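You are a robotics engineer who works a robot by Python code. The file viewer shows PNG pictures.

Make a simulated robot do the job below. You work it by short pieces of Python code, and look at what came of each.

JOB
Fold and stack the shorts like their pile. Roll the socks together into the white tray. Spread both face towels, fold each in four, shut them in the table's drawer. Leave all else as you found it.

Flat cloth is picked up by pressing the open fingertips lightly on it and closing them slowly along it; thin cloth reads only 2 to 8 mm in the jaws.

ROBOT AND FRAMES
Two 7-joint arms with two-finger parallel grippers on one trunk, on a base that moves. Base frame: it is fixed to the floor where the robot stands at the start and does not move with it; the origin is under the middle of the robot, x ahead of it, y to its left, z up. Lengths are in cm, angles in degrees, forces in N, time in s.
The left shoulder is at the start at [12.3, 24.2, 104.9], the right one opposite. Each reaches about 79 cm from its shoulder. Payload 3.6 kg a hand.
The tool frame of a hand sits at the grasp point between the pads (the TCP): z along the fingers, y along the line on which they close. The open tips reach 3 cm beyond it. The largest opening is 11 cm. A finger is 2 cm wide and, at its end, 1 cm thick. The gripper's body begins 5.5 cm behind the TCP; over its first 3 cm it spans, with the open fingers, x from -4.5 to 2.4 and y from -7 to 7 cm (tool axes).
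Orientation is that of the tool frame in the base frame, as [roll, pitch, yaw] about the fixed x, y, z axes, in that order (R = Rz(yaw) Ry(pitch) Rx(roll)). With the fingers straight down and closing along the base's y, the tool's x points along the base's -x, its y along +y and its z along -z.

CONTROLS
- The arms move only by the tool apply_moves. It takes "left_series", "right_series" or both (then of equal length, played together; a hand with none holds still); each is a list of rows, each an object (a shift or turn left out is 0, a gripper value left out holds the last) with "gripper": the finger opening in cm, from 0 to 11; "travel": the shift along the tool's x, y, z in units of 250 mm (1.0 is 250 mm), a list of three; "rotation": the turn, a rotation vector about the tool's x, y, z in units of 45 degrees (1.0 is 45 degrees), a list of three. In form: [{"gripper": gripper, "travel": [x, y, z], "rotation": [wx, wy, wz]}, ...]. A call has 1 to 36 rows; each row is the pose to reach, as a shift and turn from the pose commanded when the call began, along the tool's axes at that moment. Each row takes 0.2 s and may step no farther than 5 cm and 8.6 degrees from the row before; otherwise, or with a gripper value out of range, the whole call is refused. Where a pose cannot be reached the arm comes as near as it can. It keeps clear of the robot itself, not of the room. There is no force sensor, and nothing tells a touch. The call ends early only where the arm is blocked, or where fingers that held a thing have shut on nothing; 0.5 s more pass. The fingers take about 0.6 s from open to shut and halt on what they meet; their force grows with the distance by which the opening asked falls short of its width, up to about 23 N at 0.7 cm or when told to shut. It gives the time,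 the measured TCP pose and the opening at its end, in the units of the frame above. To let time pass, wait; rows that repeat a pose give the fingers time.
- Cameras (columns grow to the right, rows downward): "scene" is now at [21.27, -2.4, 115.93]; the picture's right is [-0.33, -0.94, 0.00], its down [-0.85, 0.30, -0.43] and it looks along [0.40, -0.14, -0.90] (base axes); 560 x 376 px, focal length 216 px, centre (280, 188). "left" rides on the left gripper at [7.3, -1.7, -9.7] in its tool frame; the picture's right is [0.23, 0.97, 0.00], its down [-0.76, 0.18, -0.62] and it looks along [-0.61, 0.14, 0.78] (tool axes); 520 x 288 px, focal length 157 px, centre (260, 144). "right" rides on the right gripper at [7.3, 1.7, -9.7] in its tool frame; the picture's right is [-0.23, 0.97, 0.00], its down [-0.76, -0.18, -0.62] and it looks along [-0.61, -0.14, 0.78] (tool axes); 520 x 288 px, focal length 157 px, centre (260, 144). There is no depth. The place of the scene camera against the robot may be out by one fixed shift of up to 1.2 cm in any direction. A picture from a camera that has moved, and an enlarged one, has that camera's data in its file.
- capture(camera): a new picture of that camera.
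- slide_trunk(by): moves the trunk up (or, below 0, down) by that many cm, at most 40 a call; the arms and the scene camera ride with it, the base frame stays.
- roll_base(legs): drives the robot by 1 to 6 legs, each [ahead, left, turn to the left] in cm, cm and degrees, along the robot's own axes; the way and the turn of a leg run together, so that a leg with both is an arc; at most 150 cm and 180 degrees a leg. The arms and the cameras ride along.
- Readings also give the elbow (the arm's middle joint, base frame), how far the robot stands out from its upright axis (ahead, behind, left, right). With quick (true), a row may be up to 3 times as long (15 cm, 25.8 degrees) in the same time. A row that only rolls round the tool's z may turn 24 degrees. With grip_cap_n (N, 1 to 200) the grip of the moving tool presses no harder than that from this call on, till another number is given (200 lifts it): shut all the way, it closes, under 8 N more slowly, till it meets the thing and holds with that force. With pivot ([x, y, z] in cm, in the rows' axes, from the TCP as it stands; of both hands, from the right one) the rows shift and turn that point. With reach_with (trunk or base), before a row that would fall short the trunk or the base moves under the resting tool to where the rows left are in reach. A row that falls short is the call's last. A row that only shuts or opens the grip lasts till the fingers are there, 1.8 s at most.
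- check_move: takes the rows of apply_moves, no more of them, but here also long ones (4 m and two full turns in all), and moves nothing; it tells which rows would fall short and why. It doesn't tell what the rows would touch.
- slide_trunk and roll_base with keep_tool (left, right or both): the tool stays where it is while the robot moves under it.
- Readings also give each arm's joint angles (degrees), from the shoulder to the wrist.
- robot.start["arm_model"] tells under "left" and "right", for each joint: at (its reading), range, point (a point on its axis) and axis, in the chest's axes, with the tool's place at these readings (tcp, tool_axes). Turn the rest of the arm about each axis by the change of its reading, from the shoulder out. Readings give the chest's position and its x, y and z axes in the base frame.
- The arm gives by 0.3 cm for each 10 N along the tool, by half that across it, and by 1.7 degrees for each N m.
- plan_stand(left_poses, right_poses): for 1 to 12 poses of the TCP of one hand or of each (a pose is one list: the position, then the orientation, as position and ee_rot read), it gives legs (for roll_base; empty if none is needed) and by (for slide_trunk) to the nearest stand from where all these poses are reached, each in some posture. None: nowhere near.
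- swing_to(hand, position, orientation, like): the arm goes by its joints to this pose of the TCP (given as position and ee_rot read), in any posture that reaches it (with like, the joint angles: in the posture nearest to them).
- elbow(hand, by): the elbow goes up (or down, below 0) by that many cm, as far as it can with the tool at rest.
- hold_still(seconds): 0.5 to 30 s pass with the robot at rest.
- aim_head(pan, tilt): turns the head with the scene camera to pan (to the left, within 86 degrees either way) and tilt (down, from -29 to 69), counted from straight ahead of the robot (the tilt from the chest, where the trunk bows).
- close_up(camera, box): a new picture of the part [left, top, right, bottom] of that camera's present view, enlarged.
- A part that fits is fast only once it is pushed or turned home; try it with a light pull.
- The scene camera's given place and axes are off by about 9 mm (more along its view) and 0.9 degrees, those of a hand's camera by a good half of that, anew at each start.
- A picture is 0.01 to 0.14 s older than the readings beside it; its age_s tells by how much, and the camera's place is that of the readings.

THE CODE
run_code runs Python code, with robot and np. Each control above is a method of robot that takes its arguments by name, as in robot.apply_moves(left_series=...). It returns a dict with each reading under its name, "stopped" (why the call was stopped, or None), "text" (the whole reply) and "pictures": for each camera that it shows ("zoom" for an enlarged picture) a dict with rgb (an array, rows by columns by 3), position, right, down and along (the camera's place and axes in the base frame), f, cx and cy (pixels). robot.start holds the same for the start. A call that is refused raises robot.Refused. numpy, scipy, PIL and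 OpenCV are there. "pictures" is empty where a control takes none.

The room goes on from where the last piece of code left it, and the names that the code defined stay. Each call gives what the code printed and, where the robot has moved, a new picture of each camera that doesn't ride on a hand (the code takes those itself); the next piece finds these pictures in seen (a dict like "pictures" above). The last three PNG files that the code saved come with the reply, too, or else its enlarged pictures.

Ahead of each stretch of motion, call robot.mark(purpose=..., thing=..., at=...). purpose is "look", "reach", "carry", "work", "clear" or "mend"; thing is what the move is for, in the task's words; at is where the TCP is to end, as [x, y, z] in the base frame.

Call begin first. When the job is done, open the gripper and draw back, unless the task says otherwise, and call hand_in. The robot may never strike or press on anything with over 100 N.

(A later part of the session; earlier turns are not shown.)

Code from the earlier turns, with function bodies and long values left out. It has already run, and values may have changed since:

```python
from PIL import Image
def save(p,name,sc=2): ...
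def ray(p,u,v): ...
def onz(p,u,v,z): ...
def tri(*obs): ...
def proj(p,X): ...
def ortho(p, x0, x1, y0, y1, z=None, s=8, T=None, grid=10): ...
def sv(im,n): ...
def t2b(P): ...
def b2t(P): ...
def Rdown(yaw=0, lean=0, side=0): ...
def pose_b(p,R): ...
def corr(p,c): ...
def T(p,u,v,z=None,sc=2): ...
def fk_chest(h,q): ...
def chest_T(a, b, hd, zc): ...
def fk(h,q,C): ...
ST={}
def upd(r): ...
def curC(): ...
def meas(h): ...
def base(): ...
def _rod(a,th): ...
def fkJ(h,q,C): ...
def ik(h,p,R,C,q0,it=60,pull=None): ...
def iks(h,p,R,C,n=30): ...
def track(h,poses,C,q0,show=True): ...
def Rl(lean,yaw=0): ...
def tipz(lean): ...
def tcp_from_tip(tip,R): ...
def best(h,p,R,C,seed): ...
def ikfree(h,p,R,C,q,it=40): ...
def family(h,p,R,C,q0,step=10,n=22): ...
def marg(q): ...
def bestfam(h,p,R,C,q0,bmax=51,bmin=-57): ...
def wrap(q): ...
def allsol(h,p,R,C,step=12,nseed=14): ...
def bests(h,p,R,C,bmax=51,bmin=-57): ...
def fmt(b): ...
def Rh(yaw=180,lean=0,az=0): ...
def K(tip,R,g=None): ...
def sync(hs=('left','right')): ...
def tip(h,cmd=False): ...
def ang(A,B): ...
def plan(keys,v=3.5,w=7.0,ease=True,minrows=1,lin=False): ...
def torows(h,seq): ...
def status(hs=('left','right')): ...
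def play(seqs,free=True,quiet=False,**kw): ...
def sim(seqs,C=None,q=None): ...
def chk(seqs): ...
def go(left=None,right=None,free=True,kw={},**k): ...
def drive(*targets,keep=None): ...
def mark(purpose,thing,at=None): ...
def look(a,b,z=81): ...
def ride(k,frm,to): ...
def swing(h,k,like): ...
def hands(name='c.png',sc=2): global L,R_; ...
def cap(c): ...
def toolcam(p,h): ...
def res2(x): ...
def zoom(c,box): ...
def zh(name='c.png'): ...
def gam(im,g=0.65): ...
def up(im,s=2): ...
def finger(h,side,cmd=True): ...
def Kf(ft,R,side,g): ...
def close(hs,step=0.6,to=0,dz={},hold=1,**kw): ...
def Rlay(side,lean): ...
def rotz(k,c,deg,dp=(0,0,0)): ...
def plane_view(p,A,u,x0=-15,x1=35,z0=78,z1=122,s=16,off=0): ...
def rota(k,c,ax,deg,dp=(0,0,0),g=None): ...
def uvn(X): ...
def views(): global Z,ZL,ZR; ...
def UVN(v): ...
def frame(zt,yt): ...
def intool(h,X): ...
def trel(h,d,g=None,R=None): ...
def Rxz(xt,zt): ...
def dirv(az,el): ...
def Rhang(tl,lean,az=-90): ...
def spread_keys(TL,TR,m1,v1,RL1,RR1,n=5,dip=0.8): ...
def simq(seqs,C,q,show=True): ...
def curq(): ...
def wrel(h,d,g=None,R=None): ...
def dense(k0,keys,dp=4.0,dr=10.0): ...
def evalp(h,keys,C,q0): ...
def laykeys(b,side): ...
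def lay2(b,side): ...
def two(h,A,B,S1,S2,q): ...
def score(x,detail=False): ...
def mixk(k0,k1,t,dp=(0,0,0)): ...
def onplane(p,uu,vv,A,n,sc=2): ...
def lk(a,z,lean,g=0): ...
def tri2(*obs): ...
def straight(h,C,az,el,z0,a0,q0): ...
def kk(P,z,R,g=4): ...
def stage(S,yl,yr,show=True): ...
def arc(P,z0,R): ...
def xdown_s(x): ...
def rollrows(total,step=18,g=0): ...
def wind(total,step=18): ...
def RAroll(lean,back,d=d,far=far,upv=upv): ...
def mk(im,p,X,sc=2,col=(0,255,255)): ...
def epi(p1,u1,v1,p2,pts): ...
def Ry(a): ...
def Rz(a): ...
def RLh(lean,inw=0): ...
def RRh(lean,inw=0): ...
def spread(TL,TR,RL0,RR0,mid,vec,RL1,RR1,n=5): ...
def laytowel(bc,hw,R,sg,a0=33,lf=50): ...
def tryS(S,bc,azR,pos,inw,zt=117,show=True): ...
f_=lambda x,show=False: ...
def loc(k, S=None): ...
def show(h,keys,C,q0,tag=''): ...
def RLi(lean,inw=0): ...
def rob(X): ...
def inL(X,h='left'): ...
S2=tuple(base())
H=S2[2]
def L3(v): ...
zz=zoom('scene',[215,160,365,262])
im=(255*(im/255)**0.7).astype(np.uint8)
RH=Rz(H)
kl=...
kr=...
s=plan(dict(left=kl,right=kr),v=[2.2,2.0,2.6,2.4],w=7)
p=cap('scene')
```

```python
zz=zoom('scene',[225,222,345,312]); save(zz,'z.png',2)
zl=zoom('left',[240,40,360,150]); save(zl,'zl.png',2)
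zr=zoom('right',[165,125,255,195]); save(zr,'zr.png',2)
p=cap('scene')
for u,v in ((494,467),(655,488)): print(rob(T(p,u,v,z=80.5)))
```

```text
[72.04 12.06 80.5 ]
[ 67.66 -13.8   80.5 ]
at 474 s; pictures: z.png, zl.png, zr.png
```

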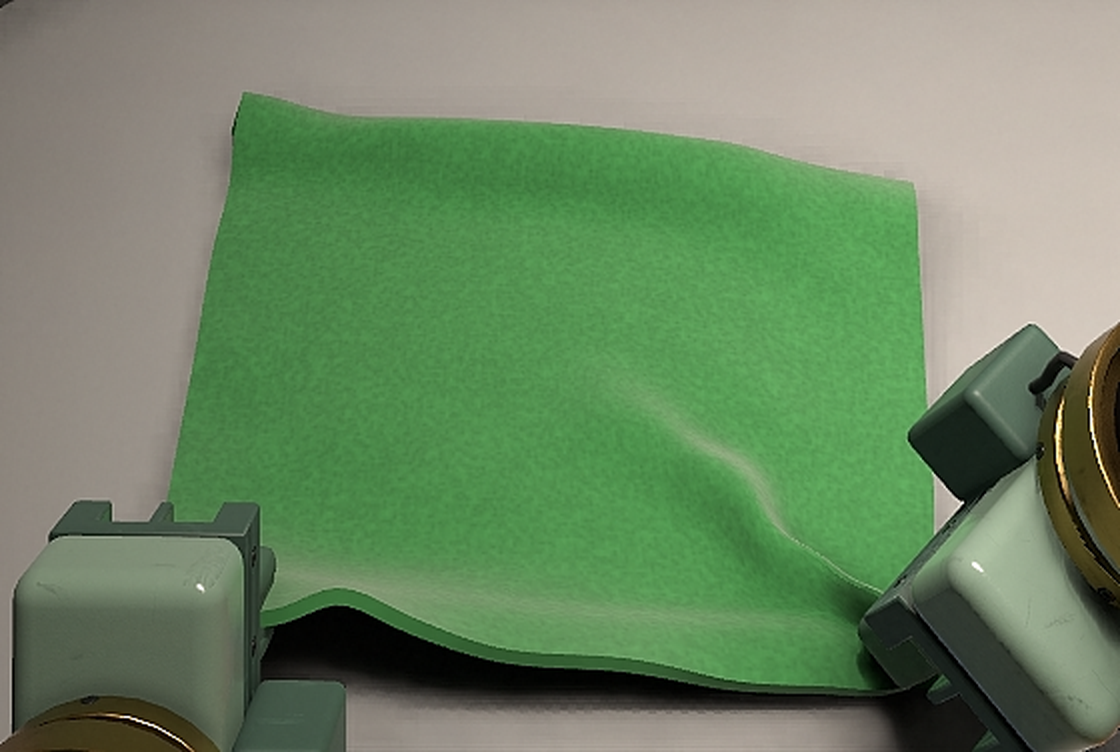

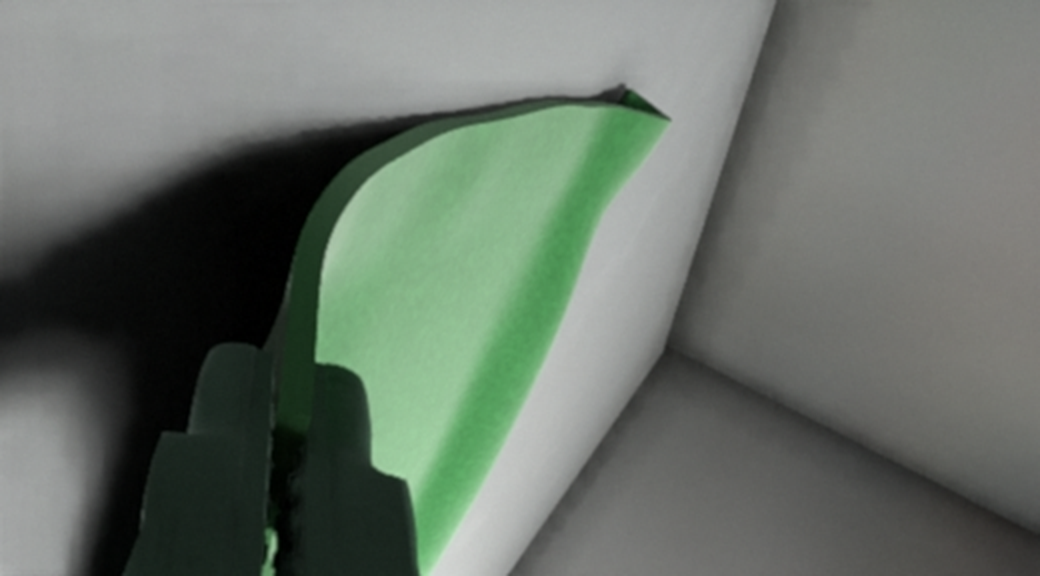

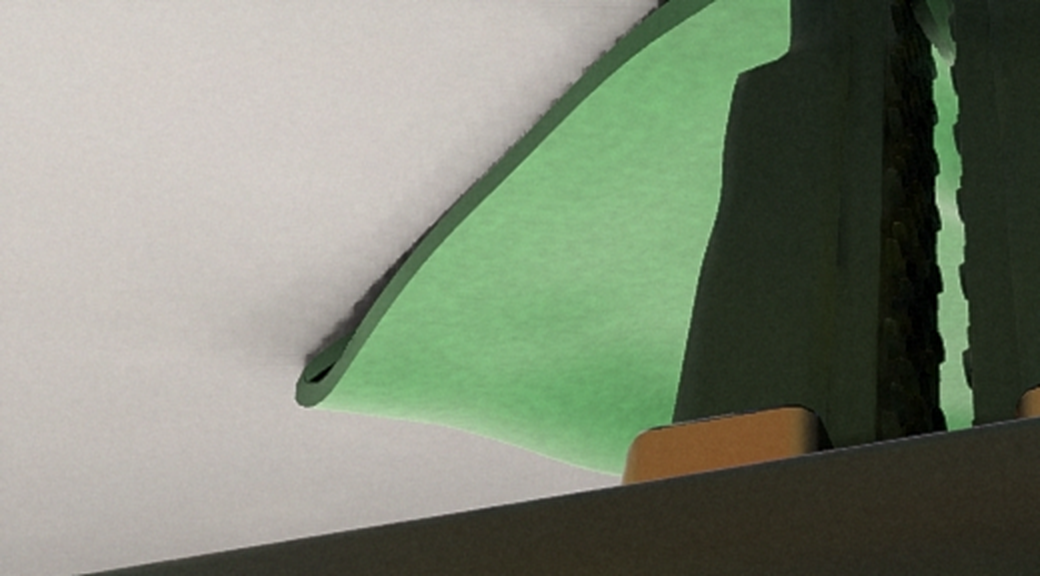

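```python
def kLR(x,z,ll,lr,yw=45,dz=0): return K(L3((x,9.9,z)),RH@RLh(ll,4),0),K(L3((x,-9.9,z+dz)),RH@Rh(yw,lr,yw),0)
upk=[kLR(60,95,43,22),kLR(73,108.5,34,24,35)]
s1=plan(dict(left=[k[0] for k in upk],right=[k[1] for k in upk]),v=3.2,w=7); sim(s1); chk(s1)
```

```text
left 0 [33. 31. 85.] [  96.   26. -125.  123.   43.  -98.   61.] err0.0 elb [  7.  43. 111.]
   left 2 [35. 33. 90.] [ 105.   28. -122.  122.   51.  -88.   50.] err0.0 elb [  7.  43. 116.]
   left 4 [38. 36. 95.] [ 113.   29. -119.  116.   62.  -77.   36.] err0.0 elb [  6.  43. 120.]
   left 6 [41. 38. 99.] [ 119.   28. -116.  106.   76.  -70.   20.] err0.0 elb [  6.  43. 123.]
   left 8 [ 44.  41. 104.] [ 122.   25. -113.   93.   90.  -67.    4.] err0.0 elb [  7.  41. 125.]
   left 10 [ 48.  44. 108.] [ 122.   20. -109.   74.  104.  -71.  -13.] err0.0 elb [ 10.  40. 125.]
   left 12 [ 50.  46. 111.] [ 121.   14. -106.   59.  112.  -75.  -23.] err0.0 elb [ 12.  38. 125.]
   left max elbow b 43 min 38, minz 111 maxerr 0.0 minmarg 21
   right 0 [48. 16. 85.] [  90.   39. -100.  109.   82.  -66.   50.] err0.0 elb [ 56. -18. 110.]
   right 2 [50. 19. 90.] [ 96.  38. -98. 104.  93. -70.  45.] err0.0 elb [ 56. -17. 113.]
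   right 4 [53. 21. 95.] [101.  34. -95.  96. 105. -75.  39.] err0.0 elb [ 56. -15. 115.]
   right 6 [ 56.  24. 100.] [105.  30. -93.  84. 113. -80.  34.] err0.0 elb [ 55. -13. 117.]
   right 8 [ 59.  26. 104.] [109.  24. -91.  70. 119. -85.  31.] err0.0 elb [ 54. -10. 119.]
   right 10 [ 62.  29. 109.] [111.  15. -89.  50. 123. -91.  25.] err0.0 elb [ 51.  -5. 121.]
   right 12 [ 64.  31. 111.] [113.   4. -87.  27. 126. -95.  17.] err0.0 elb [ 48.  -1. 122.]
   right max elbow b -1 min -18, minz 110 maxerr 0.0 minmarg 25
every row is in reach
at 474 s; pictures: scene
```

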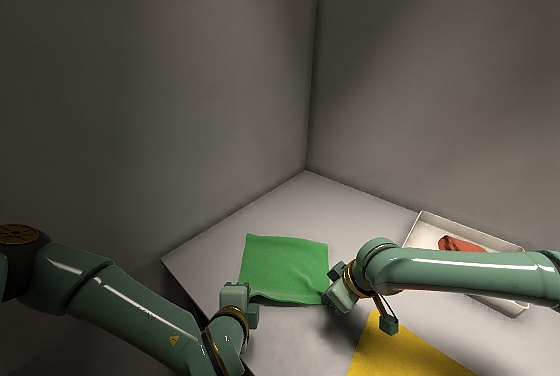

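```python
mark('mend','green face towel',L3((71,0,111)))
play(s1)
zz=zoom('scene',[215,160,365,262]); 
im=np.asarray(zz['rgb']).astype(float); im=(255*(im/255)**0.7).astype(np.uint8)
Image.fromarray(im).resize((im.shape[1]*2,im.shape[0]*2),Image.LANCZOS).save('z.png')
pl=cap('left'); pr=cap('right')
hands('h.png')
```

```text
rows 13 t 477.0
  left tip [ 51.18  46.86 108.57] d [-0.02 -0.11  0.06] dR0.5 w 0.31 elb [ 12.  38. 125.] q [119, 15, -103, 61, 109, -77, -21]
  right tip [ 64.27  32.09 108.64] d [-0.04 -0.02  0.13] dR0.5 w 0.48 elb [ 48.  -1. 122.] q [113, 5, -86, 30, 124, -95, 19]
at 477 s; pictures: scene, z.png, h.png
```

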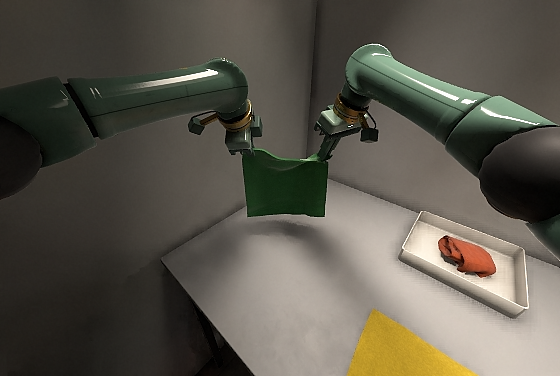

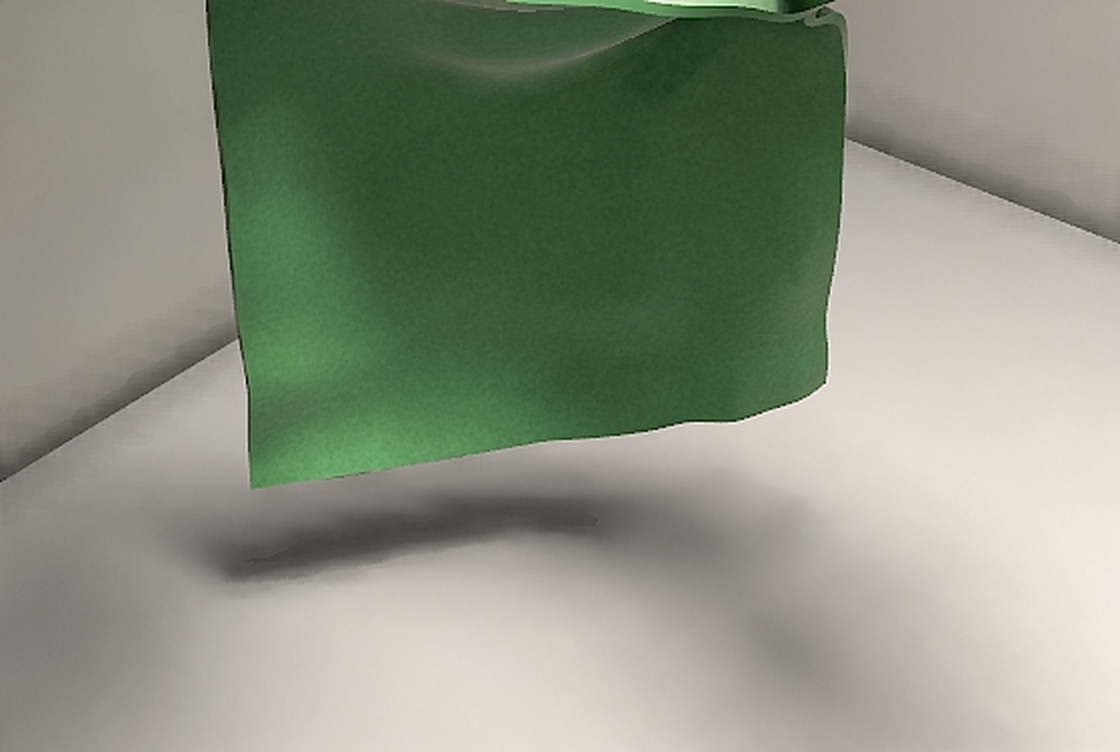

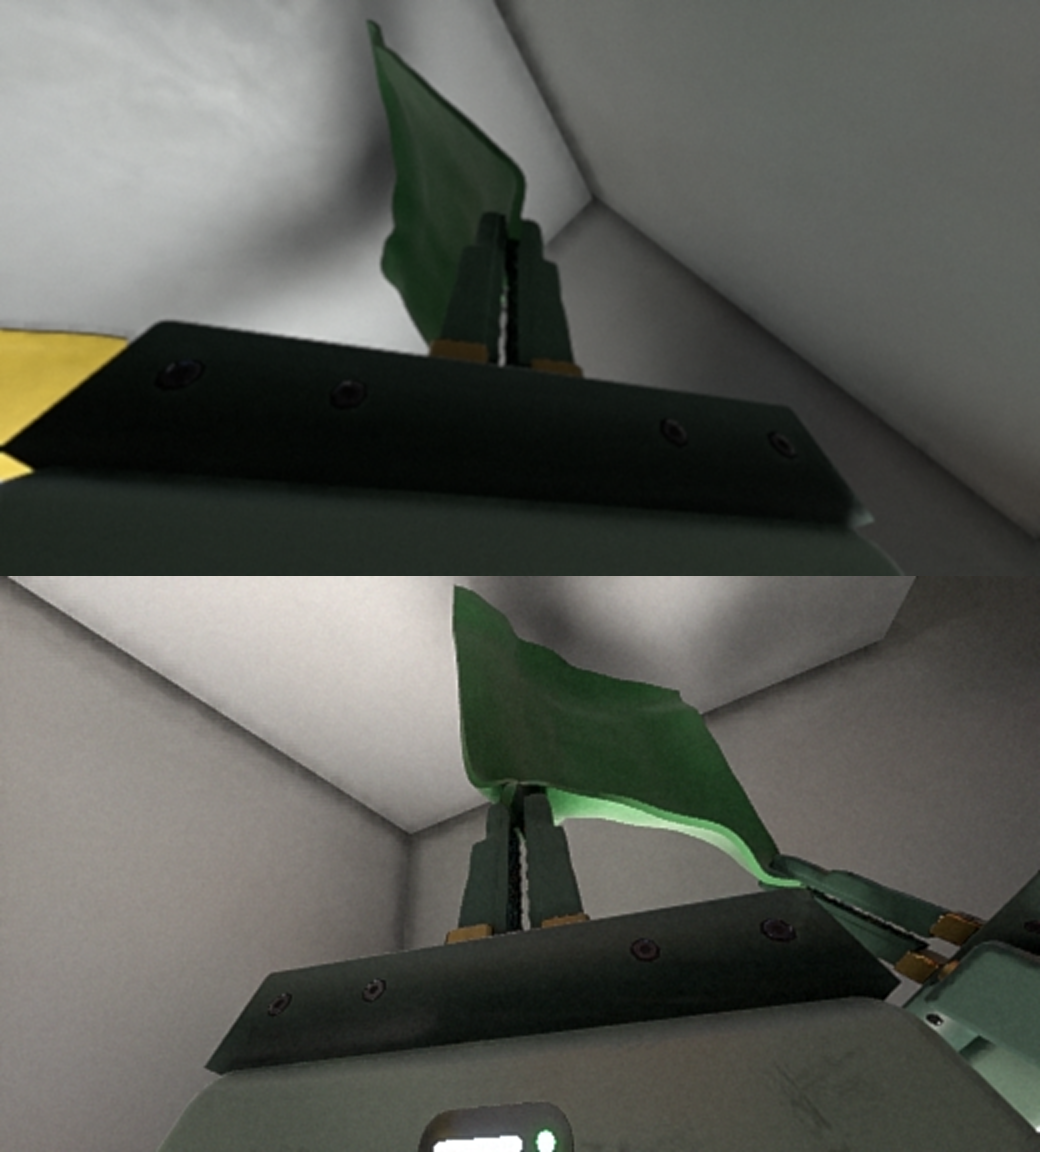

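```python
zz=zoom('scene',[220,135,350,235]); save(zz,'z.png',2)
pl=cap('left'); pr=cap('right')
hands('h.png')
```

```text
at 480 s; pictures: z.png, h.png
```

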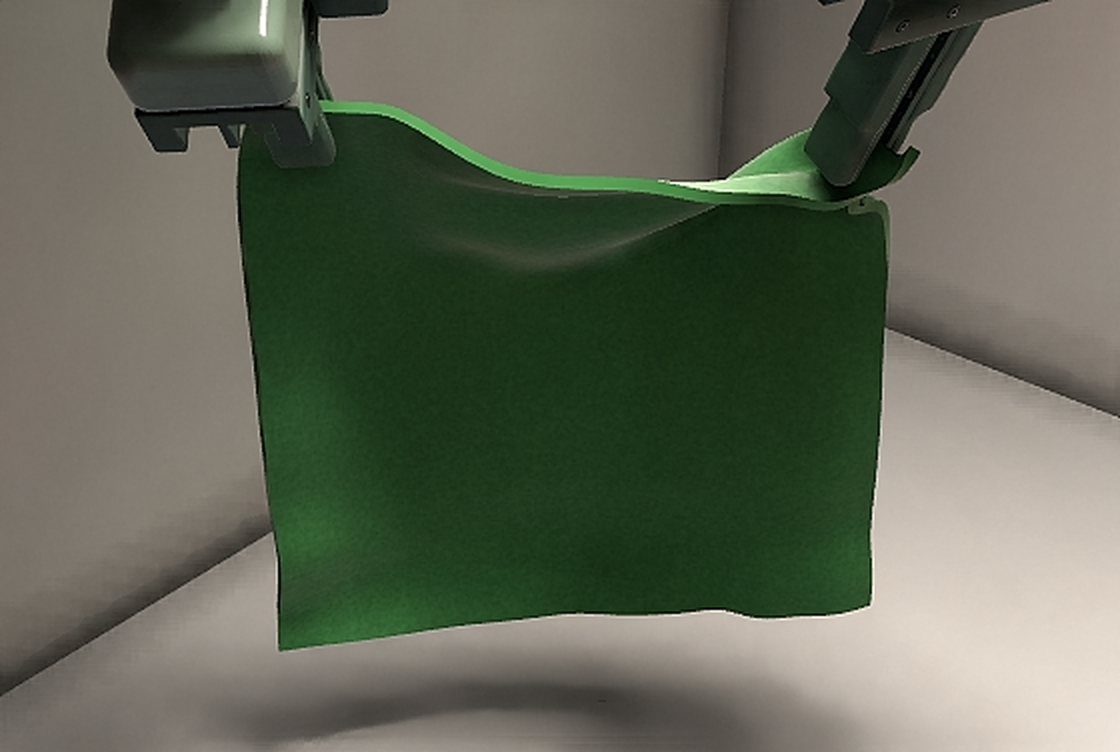

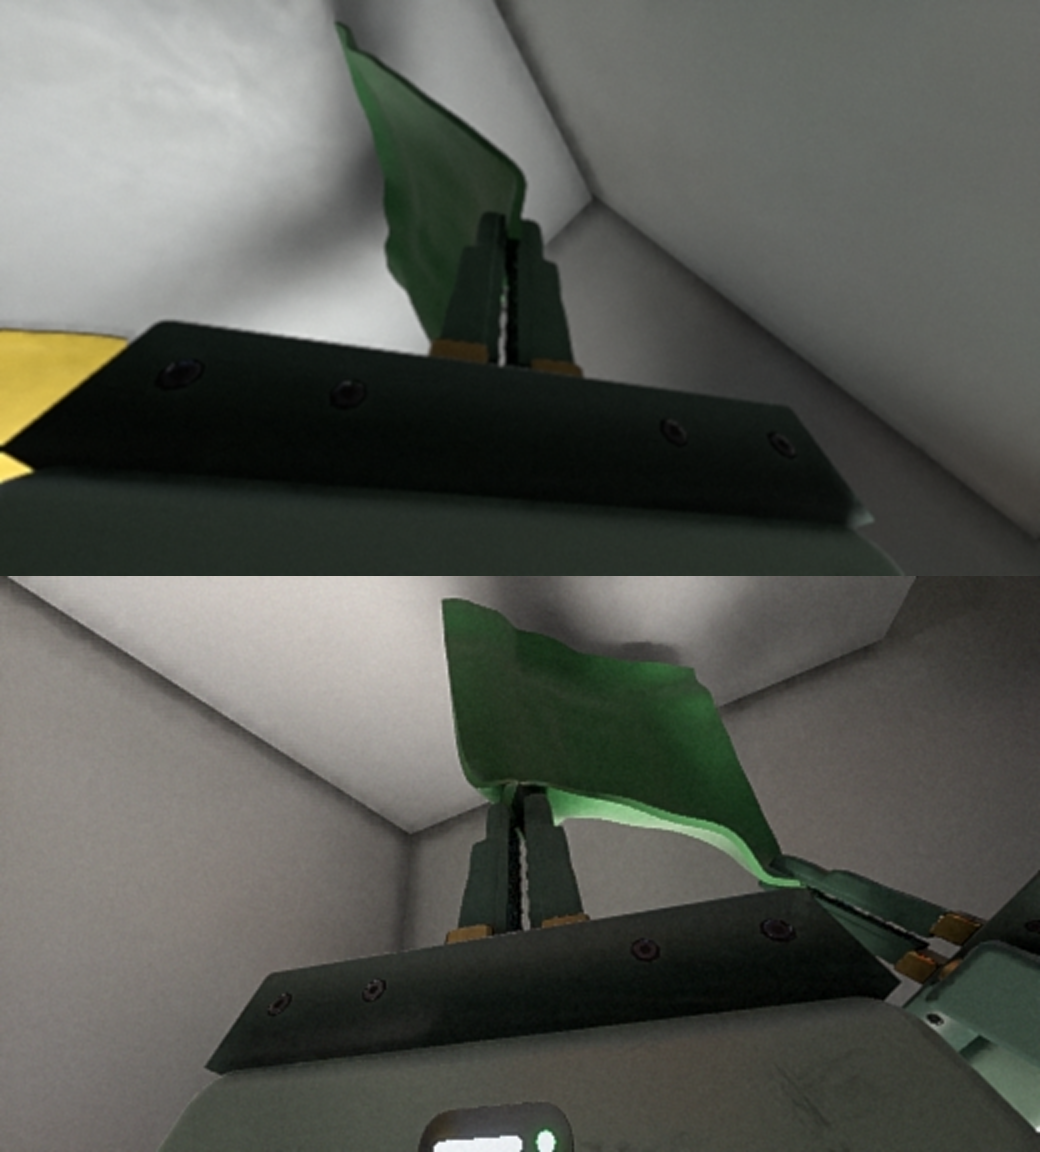

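```python
X,e=tri2((zz,280,650),(pl,337,22),(pr,694,669-576)); print(rob(X),e)
X,e=tri2((zz,870,605),(pr,443,599-576)); print(rob(X),e)
X,e=tri2((zz,280,560),(pl,352,48)); print(rob(X),e)
```

```text
[72.26 12.31 85.45] [0.86 0.77 0.18]
[ 74.81 -13.54  86.37] [0.44 0.44]
[72.09 11.74 90.23] [0.78 0.78]
at 480 s; pictures: none, as the robot has not moved
```

```python
path=[(73.2,107.5),(73.3,105.9),(73.0,104.7),(69.6,103.4),(65.7,101.0),(62.4,97.7),(59.5,94.0),(56.9,90.3),(54.6,87.0),(52.7,84.4),(51.3,82.9),(50.7,82.3)]
n=len(path); s=dict(left=[],right=[])
for i,(x,z_) in enumerate(path):
    t=max(0,(i-1))/(n-2)
    a_,b_=kLR(x,z_,34+20*t,24,35+10*t,dz=-0.8*t)
    s['left'].append(a_); s['right'].append(b_)
sim(s); chk(s)
mark('work','green face towel',L3((49,0,84)))
play(s)
zz=zoom('scene',[225,215,355,315]); save(zz,'z.png',2)
hands('h.png')
```

```text
left 0 [ 50.  46. 110.] [ 118.   15. -103.   60.  109.  -76.  -22.] err0.0 elb [ 12.  38. 124.]
   left 1 [ 50.  46. 108.] [ 117.   15. -104.   60.  107.  -74.  -21.] err0.0 elb [ 12.  39. 123.]
   left 3 [ 47.  44. 106.] [ 119.   22. -109.   80.   96.  -69.   -6.] err0.0 elb [  9.  41. 124.]
   left 5 [ 42.  39. 100.] [ 119.   28. -116.  105.   76.  -69.   19.] err0.0 elb [  6.  42. 123.]
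   left 7 [37. 35. 92.] [ 111.   29. -121.  117.   57.  -77.   41.] err0.0 elb [  6.  43. 119.]
   left 9 [34. 32. 86.] [ 101.   27. -126.  121.   44.  -89.   56.] err0.0 elb [  7.  43. 114.]
   left 11 [33. 31. 84.] [  95.   26. -128.  123.   38.  -98.   63.] err0.0 elb [  7.  43. 111.]
   left max elbow b 43 min 38, minz 111 maxerr 0.0 minmarg 19
   right 0 [ 64.  31. 110.] [112.   4. -86.  27. 124. -94.  17.] err0.0 elb [ 48.  -1. 121.]
   right 1 [ 64.  31. 109.] [110.   5. -87.  30. 123. -92.  17.] err0.0 elb [ 48.  -1. 121.]
   right 3 [ 61.  29. 106.] [109.  18. -89.  57. 119. -87.  28.] err0.0 elb [ 52.  -7. 120.]
   right 5 [ 56.  24. 100.] [106.  30. -94.  85. 110. -78.  40.] err0.0 elb [ 55. -13. 118.]
   right 7 [52. 20. 93.] [ 99.  36. -98. 100.  96. -71.  46.] err0.0 elb [ 56. -16. 114.]
   right 9 [49. 17. 87.] [  92.   38. -101.  107.   84.  -66.   51.] err0.0 elb [ 56. -17. 111.]
   right 11 [47. 16. 84.] [  89.   39. -102.  110.   79.  -64.   51.] err0.0 elb [ 56. -18. 110.]
   right max elbow b -1 min -18, minz 110 maxerr 0.0 minmarg 25
every row is in reach
rows 12 t 485.1
  left tip [34.46 32.12 82.33] d [ 0.   -0.09  0.04] dR0.2 w 0.31 elb [  7.  43. 110.] q [94, 26, -127, 123, 38, -98, 62]
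  right tip [47.54 17.21 81.66] d [-0.02 -0.14  0.16] dR0.1 w 0.48 elb [ 56. -18. 110.] q [91, 40, -103, 110, 80, -64, 51]
at 485 s; pictures: scene, z.png, h.png
```

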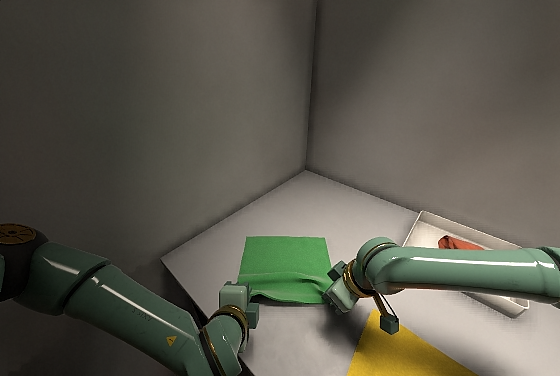

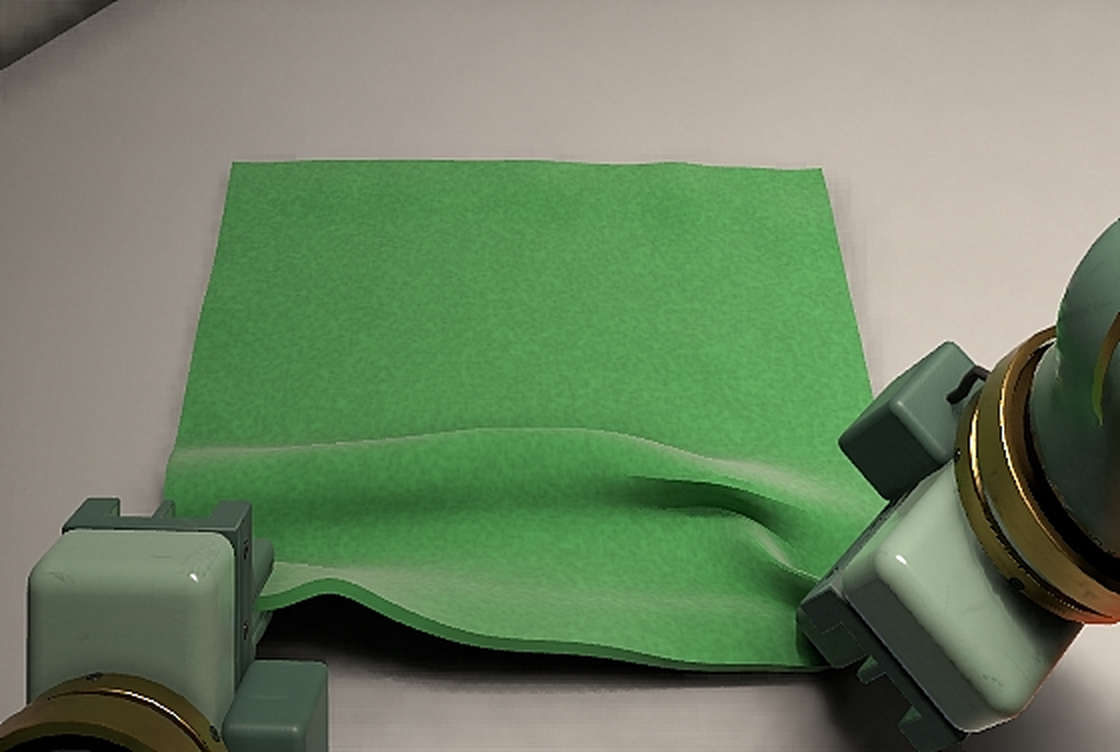

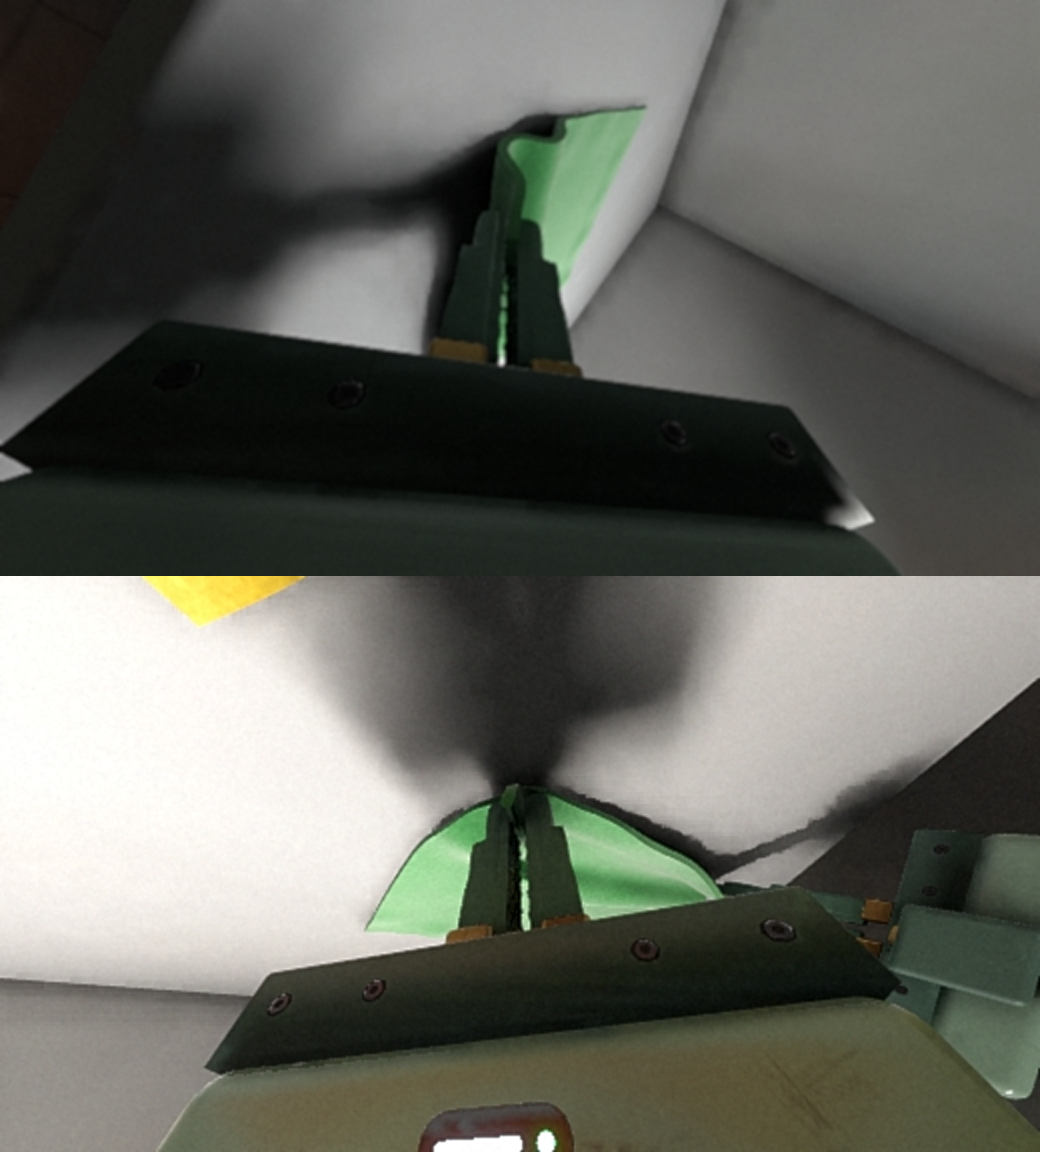

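```python
p=cap('scene')
print(rob(T(zz,232,162,z=80.5)),rob(T(zz,822,168,z=80.5)))
RRp=RH@Rh(45,24,45)
kl=[K(L3((48.3,10.1,82.3)),RH@RLh(54,3),0),K(L3((47.6,10.3,82.5)),RH@RLh(54,3),2.0),K(L3((44.8,11.2,83.8)),RH@RLh(48,3),2.4),K(L3((46,11.5,89)),RH@RLh(28,2),4.0),K(L3((55,11,91)),RH@RLh(2,0),5)]
kr=[K(L3((48.2,-10.1,81.2)),RRp,0),K(L3((48.0,-10.3,81.2)),RRp,2.6),K(L3((47.6,-10.8,83)),RRp,5),K(L3((49,-11.5,89)),RH@Rh(65,14,45),5),K(L3((55,-12,91)),RH@RRh(2,0),5)]
s=plan(dict(left=kl,right=kr),v=[1.2,0.5,1.8,3,3.5],w=8); sim(s); chk(s); print(len(s['left']))
```

```text
[70.66 12.08 80.5 ] [ 70.49 -13.41  80.5 ]
   left 0 [32. 30. 84.] [  94.   26. -127.  124.   39. -100.   63.] err0.0 elb [  7.  43. 110.]
   left 2 [31. 29. 84.] [  92.   26. -126.  126.   40. -106.   66.] err0.0 elb [  7.  43. 109.]
   left 4 [29. 29. 84.] [  92.   27. -126.  129.   42. -107.   66.] err0.0 elb [  7.  43. 109.]
   left 6 [27. 28. 87.] [  97.   31. -123.  135.   53. -104.   62.] err0.0 elb [  5.  44. 112.]
   left 8 [28. 29. 91.] [ 109.   34. -116.  133.   75.  -89.   45.] err0.0 elb [  4.  44. 118.]
   left 10 [31. 31. 93.] [ 113.   33. -113.  118.   98.  -82.   22.] err0.0 elb [  4.  44. 120.]
   left 13 [37. 36. 94.] [ 111.   23. -110.   87.  125.  -89.   -3.] err0.0 elb [  9.  42. 120.]
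   left max elbow b 44 min 42, minz 109 maxerr 0.0 minmarg 9
   right 0 [47. 16. 84.] [  90.   40. -103.  111.   79.  -64.   53.] err0.0 elb [ 56. -18. 110.]
   right 2 [46. 14. 84.] [  90.   41. -104.  115.   76.  -65.   56.] err0.0 elb [ 56. -19. 110.]
   right 4 [46. 14. 84.] [  90.   42. -104.  116.   76.  -65.   56.] err0.0 elb [ 56. -19. 110.]
   right 6 [46. 13. 87.] [  94.   43. -104.  118.   83.  -68.   52.] err0.0 elb [ 56. -20. 112.]
   right 8 [47. 14. 91.] [ 103.   39. -104.  114.  101.  -76.   36.] err0.0 elb [ 56. -18. 116.]
   right 10 [49. 16. 93.] [ 106.   34. -103.  104.  113.  -84.   19.] err0.0 elb [ 56. -15. 117.]
   right 13 [52. 19. 94.] [ 106.   26. -103.   87.  123.  -95.   -1.] err0.0 elb [ 54. -10. 117.]
   right max elbow b -10 min -20, minz 110 maxerr 0.0 minmarg 26
every row is in reach
14
at 485 s; pictures: scene
```

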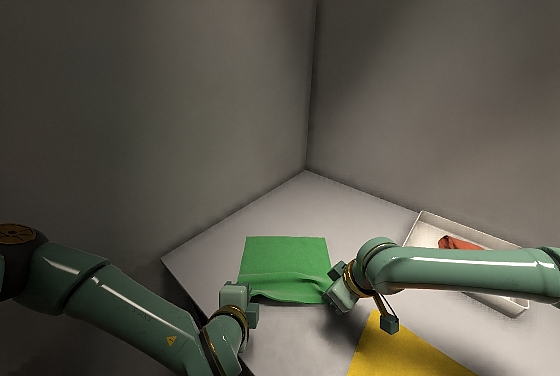

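```python
mark('work','green face towel',L3((46.5,0,84)))
s=plan(dict(left=kl[:1],right=kr[:1]),v=1.0,w=8,minrows=3)
s['left']+= [(kl[0][0],kl[0][1],1.2),kl[1]]; s['right']+=[(kr[0][0],kr[0][1],1.4),kr[1]]
if play(s,free=False):
    mark('clear','green face towel',L3((55,0,94)))
    go(left=kl[2:],right=kr[2:],v=[1.6,3,3.5],w=8)
p=cap('scene'); save(p,'s.png',2)
hands('h.png')
```

```text
rows 6 t 487.0
  left tip [31.79 30.45 82.54] d [-0.08 -0.01  0.04] dR0.4 w 2.01 elb [  7.  43. 109.] q [92, 27, -126, 128, 41, -108, 67]
  right tip [45.8  15.26 81.15] d [ 0.01 -0.   -0.05] dR0.1 w 2.58 elb [ 56. -19. 110.] q [89, 42, -104, 116, 75, -65, 56]
rows 10 t 489.6
  left tip [36.92 35.86 91.11] d [-0.05  0.    0.11] dR0.4 w 4.9 elb [  9.  42. 119.] q [110, 24, -108, 87, 125, -90, -2]
  right tip [52.09 18.62 90.94] d [-0.08 -0.01 -0.06] dR0.2 w 4.96 elb [ 54. -10. 117.] q [105, 26, -101, 87, 122, -96, 0]
at 490 s; pictures: scene, s.png, h.png
```

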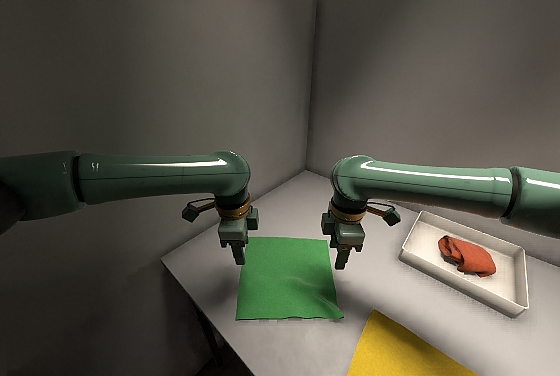

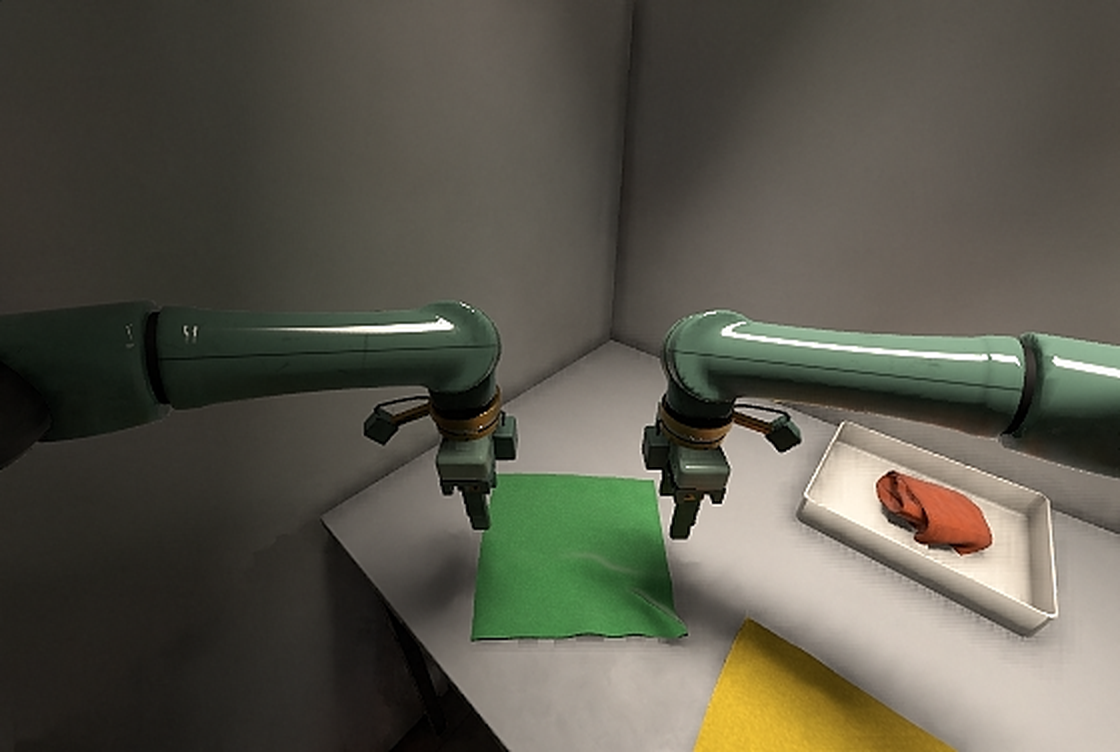

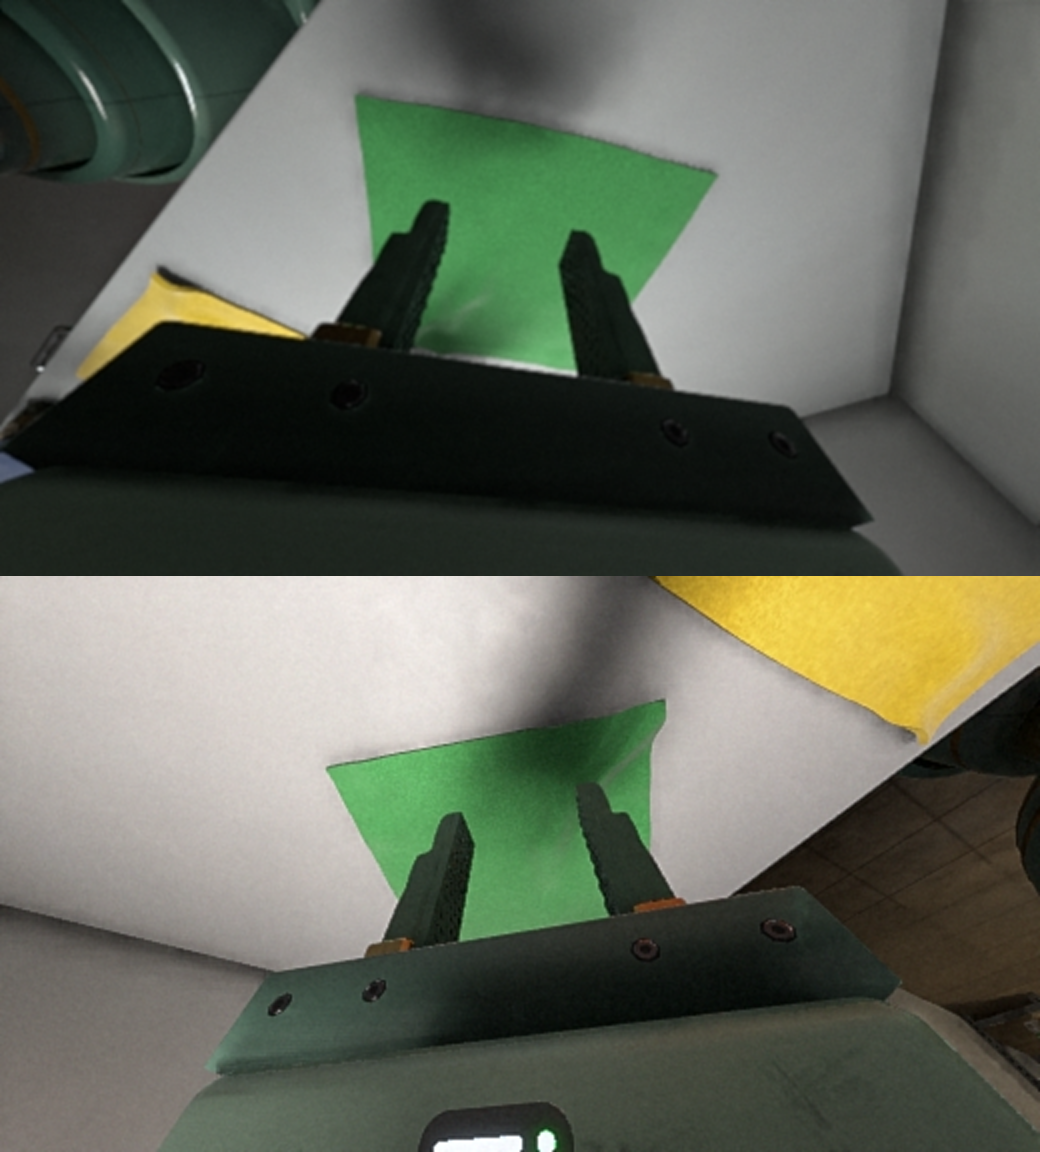

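```python
zl=zoom('left',[0,90,170,200]); save(zl,'zl.png',2)
zr=zoom('right',[300,0,520,125]); save(zr,'zr.png',2)
zz=zoom('scene',[220,225,370,330]); save(zz,'z.png',2)
print(curC(), ST['stands out'])
pl=cap('left'); pr=cap('right')
print(tri2((pl,158,268),(pr,925,744-576)))
print(T(pl,78,374,z=80.6), T(pr,655,2,z=80.6))
```

```text
(array([  7.81,  -4.5 , 115.39]), array([[ 0.74, -0.66,  0.13],
       [ 0.65,  0.75,  0.12],
       [-0.18,  0.  ,  0.98]])) [60.0, 30.0, 42.0, 42.0]
(array([26.52,  5.26, 79.47]), array([0.31, 0.31]))
[ 27.52 -15.51  80.6 ] [50.02  7.74 80.6 ]
at 490 s; pictures: zl.png, zr.png, z.png
```

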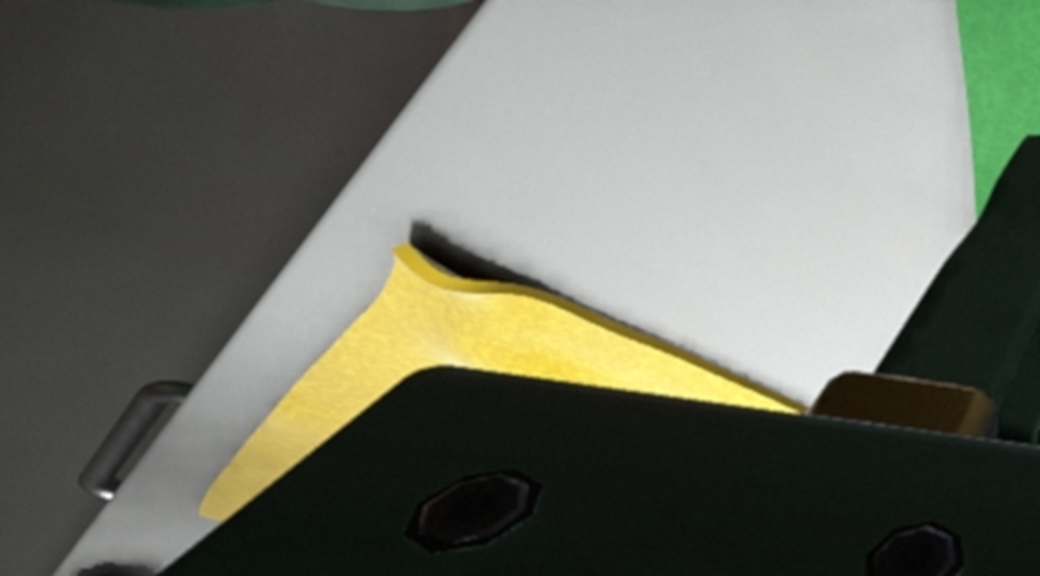

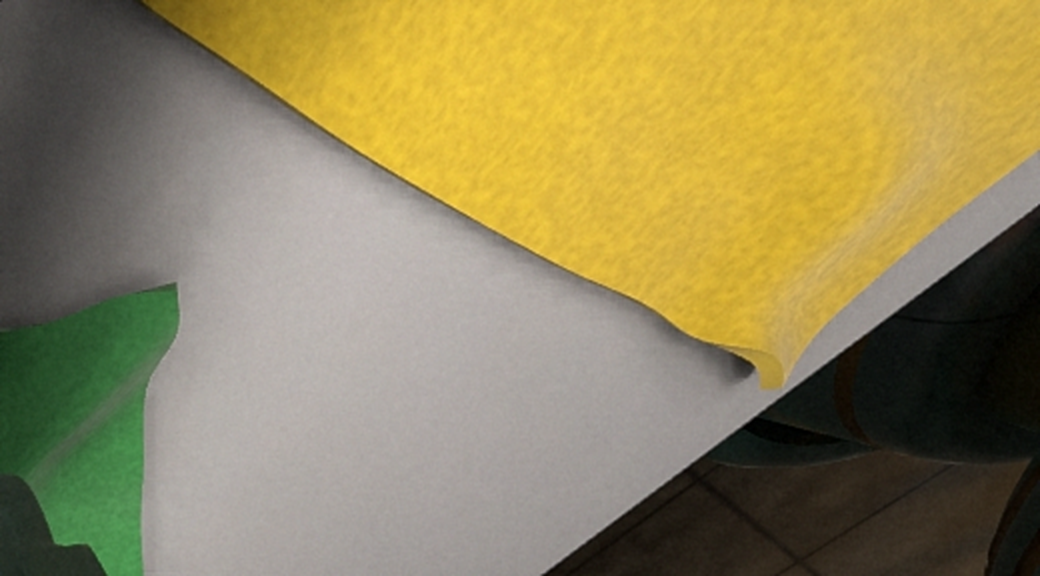

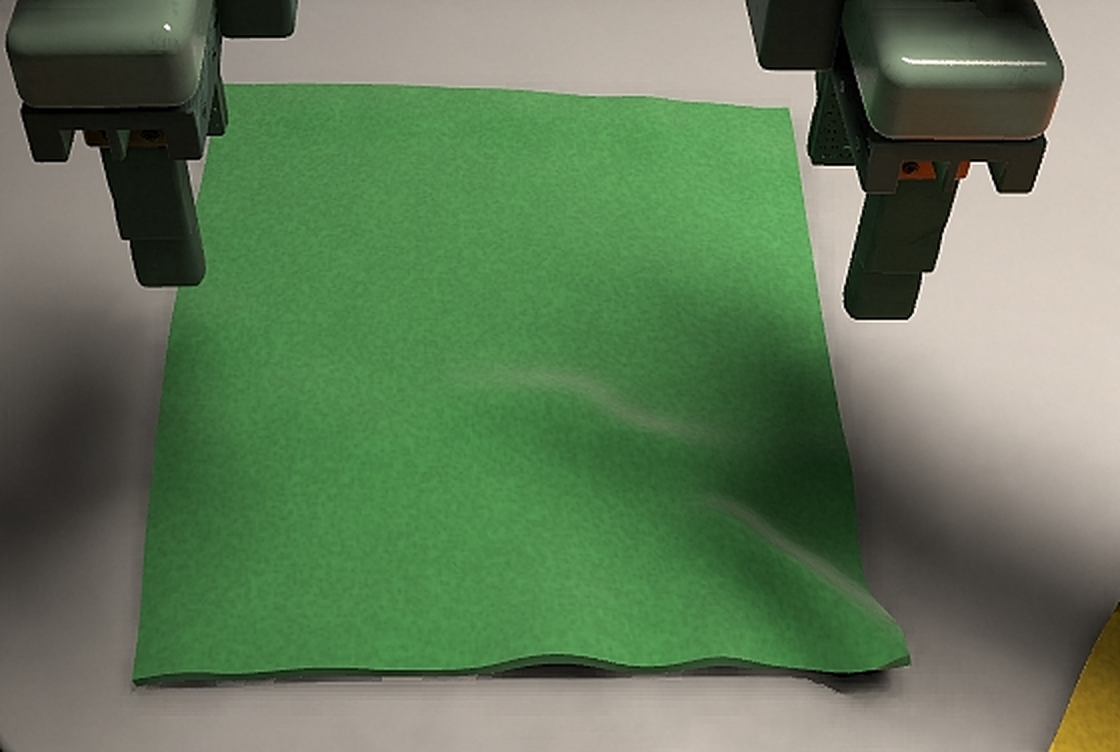

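```python
def robT(P): 
    P=np.asarray(P,float); return t2b(P@RH.T+np.array([S2[0],S2[1],0]))
im=ortho(zz,41,75,-18,18,z=80.5,s=20,T=robT,grid=5); Image.fromarray(im).save('o.png')
im0=ortho(zz,41,75,-18,18,z=80.5,s=20,T=robT,grid=0).astype(int)
m=(im0[...,1]>1.35*im0[...,0])&(im0[...,1]>1.35*im0[...,2])&(im0[...,1]>45); print('area',m.sum()/400)
for nm,pp,uv in (('NL',pl,(357,96)),('FL',pl,(717,175)),('FR',pr,(327,768-576)),('NR',pr,(665,701-576))): print(nm,rob(T(pp,*uv,z=80.5)).round(2))
for nm,uv in (('NL',(134,681)),('FR',(790,108)),('NR',(908,660))): print(nm,rob(T(zz,*uv,z=80.5)).round(2))
X,e=tri2((zz,908,660),(pr,665,701-576)); print(rob(X),e)
X,e=tri2((zz,790,108),(pr,327,768-576)); print(rob(X),e)
X,e=tri2((zz,134,681),(pl,357,96)); print(rob(X),e)
```

```text
area 614.315
NL [45.6  12.63 80.5 ]
FL [70.18 13.12 80.5 ]
FR [ 69.8  -13.38  80.5 ]
NR [ 45.32 -12.43  80.5 ]
NL [44.9  10.91 80.5 ]
FR [ 69.31 -13.97  80.5 ]
NR [ 45.74 -13.65  80.5 ]
[ 45.46 -13.06  81.52] [0.38 0.38]
[ 68.88 -13.71  81.32] [0.27 0.27]
[45.32 11.75 79.01] [0.61 0.61]
at 490 s; pictures: o.png
```

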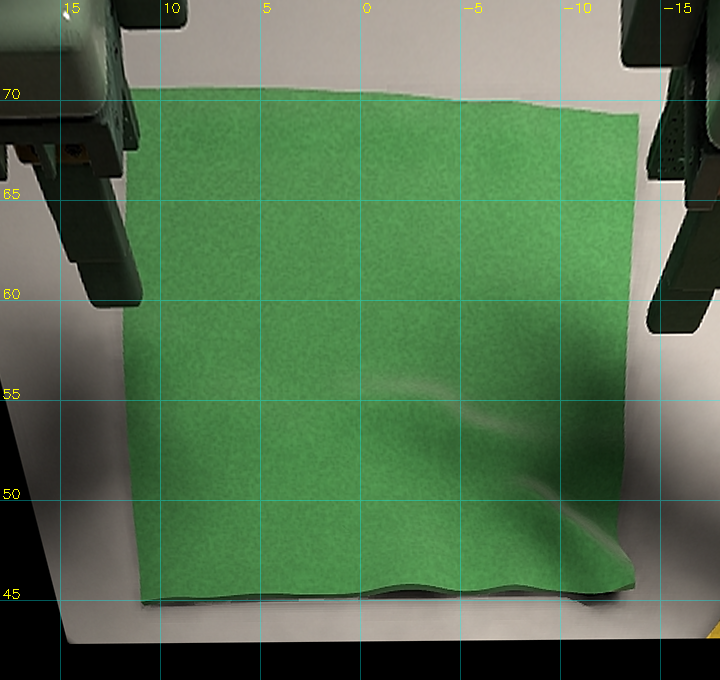

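```python
for nm,pp,uv,z_ in (('NL',pl,(357,96),80.05),('FL',pl,(717,175),80.05),('Lmid',pl,(540,127),80.05),('Rmid',pr,(520,733-576),80.5)): print(nm,rob(T(pp,*uv,z=z_)).round(2))
RLv=RH@RLh(0,0); RRv=RH@RRh(0,0)
PL=L3((57.9,10.9,0)); PR=L3((57.2,-11.0,0))
mark('reach','green face towel',L3((57.5,0,83.3)))
go(left=[kk(PL,83,RLv,4.6),kk(PL,80.2,RLv,4.6)],right=[kk(PR,83.3,RRv,4.6),kk(PR,80.45,RRv,4.6)],v=[2.8,1.1],free=False)
hands('h.png')
zz=zoom('scene',[220,225,370,330]); save(zz,'z.png',2)
```

```text
NL [45.43 12.53 80.05]
FL [70.52 13.03 80.05]
Lmid [56.87 13.3  80.05]
Rmid [ 55.   -12.59  80.5 ]
rows 8 t 491.8
  left tip [39.21 37.81 80.16] d [ 0.    0.07 -0.04] dR0.4 w 4.62 elb [ 12.  40. 112.] q [95, 17, -107, 69, 116, -84, -14]
  right tip [53.2  20.83 80.59] d [ 0.04 -0.    0.14] dR0.1 w 4.59 elb [ 53.  -7. 111.] q [93, 18, -102, 71, 114, -88, -11]
at 492 s; pictures: scene, h.png, z.png
```

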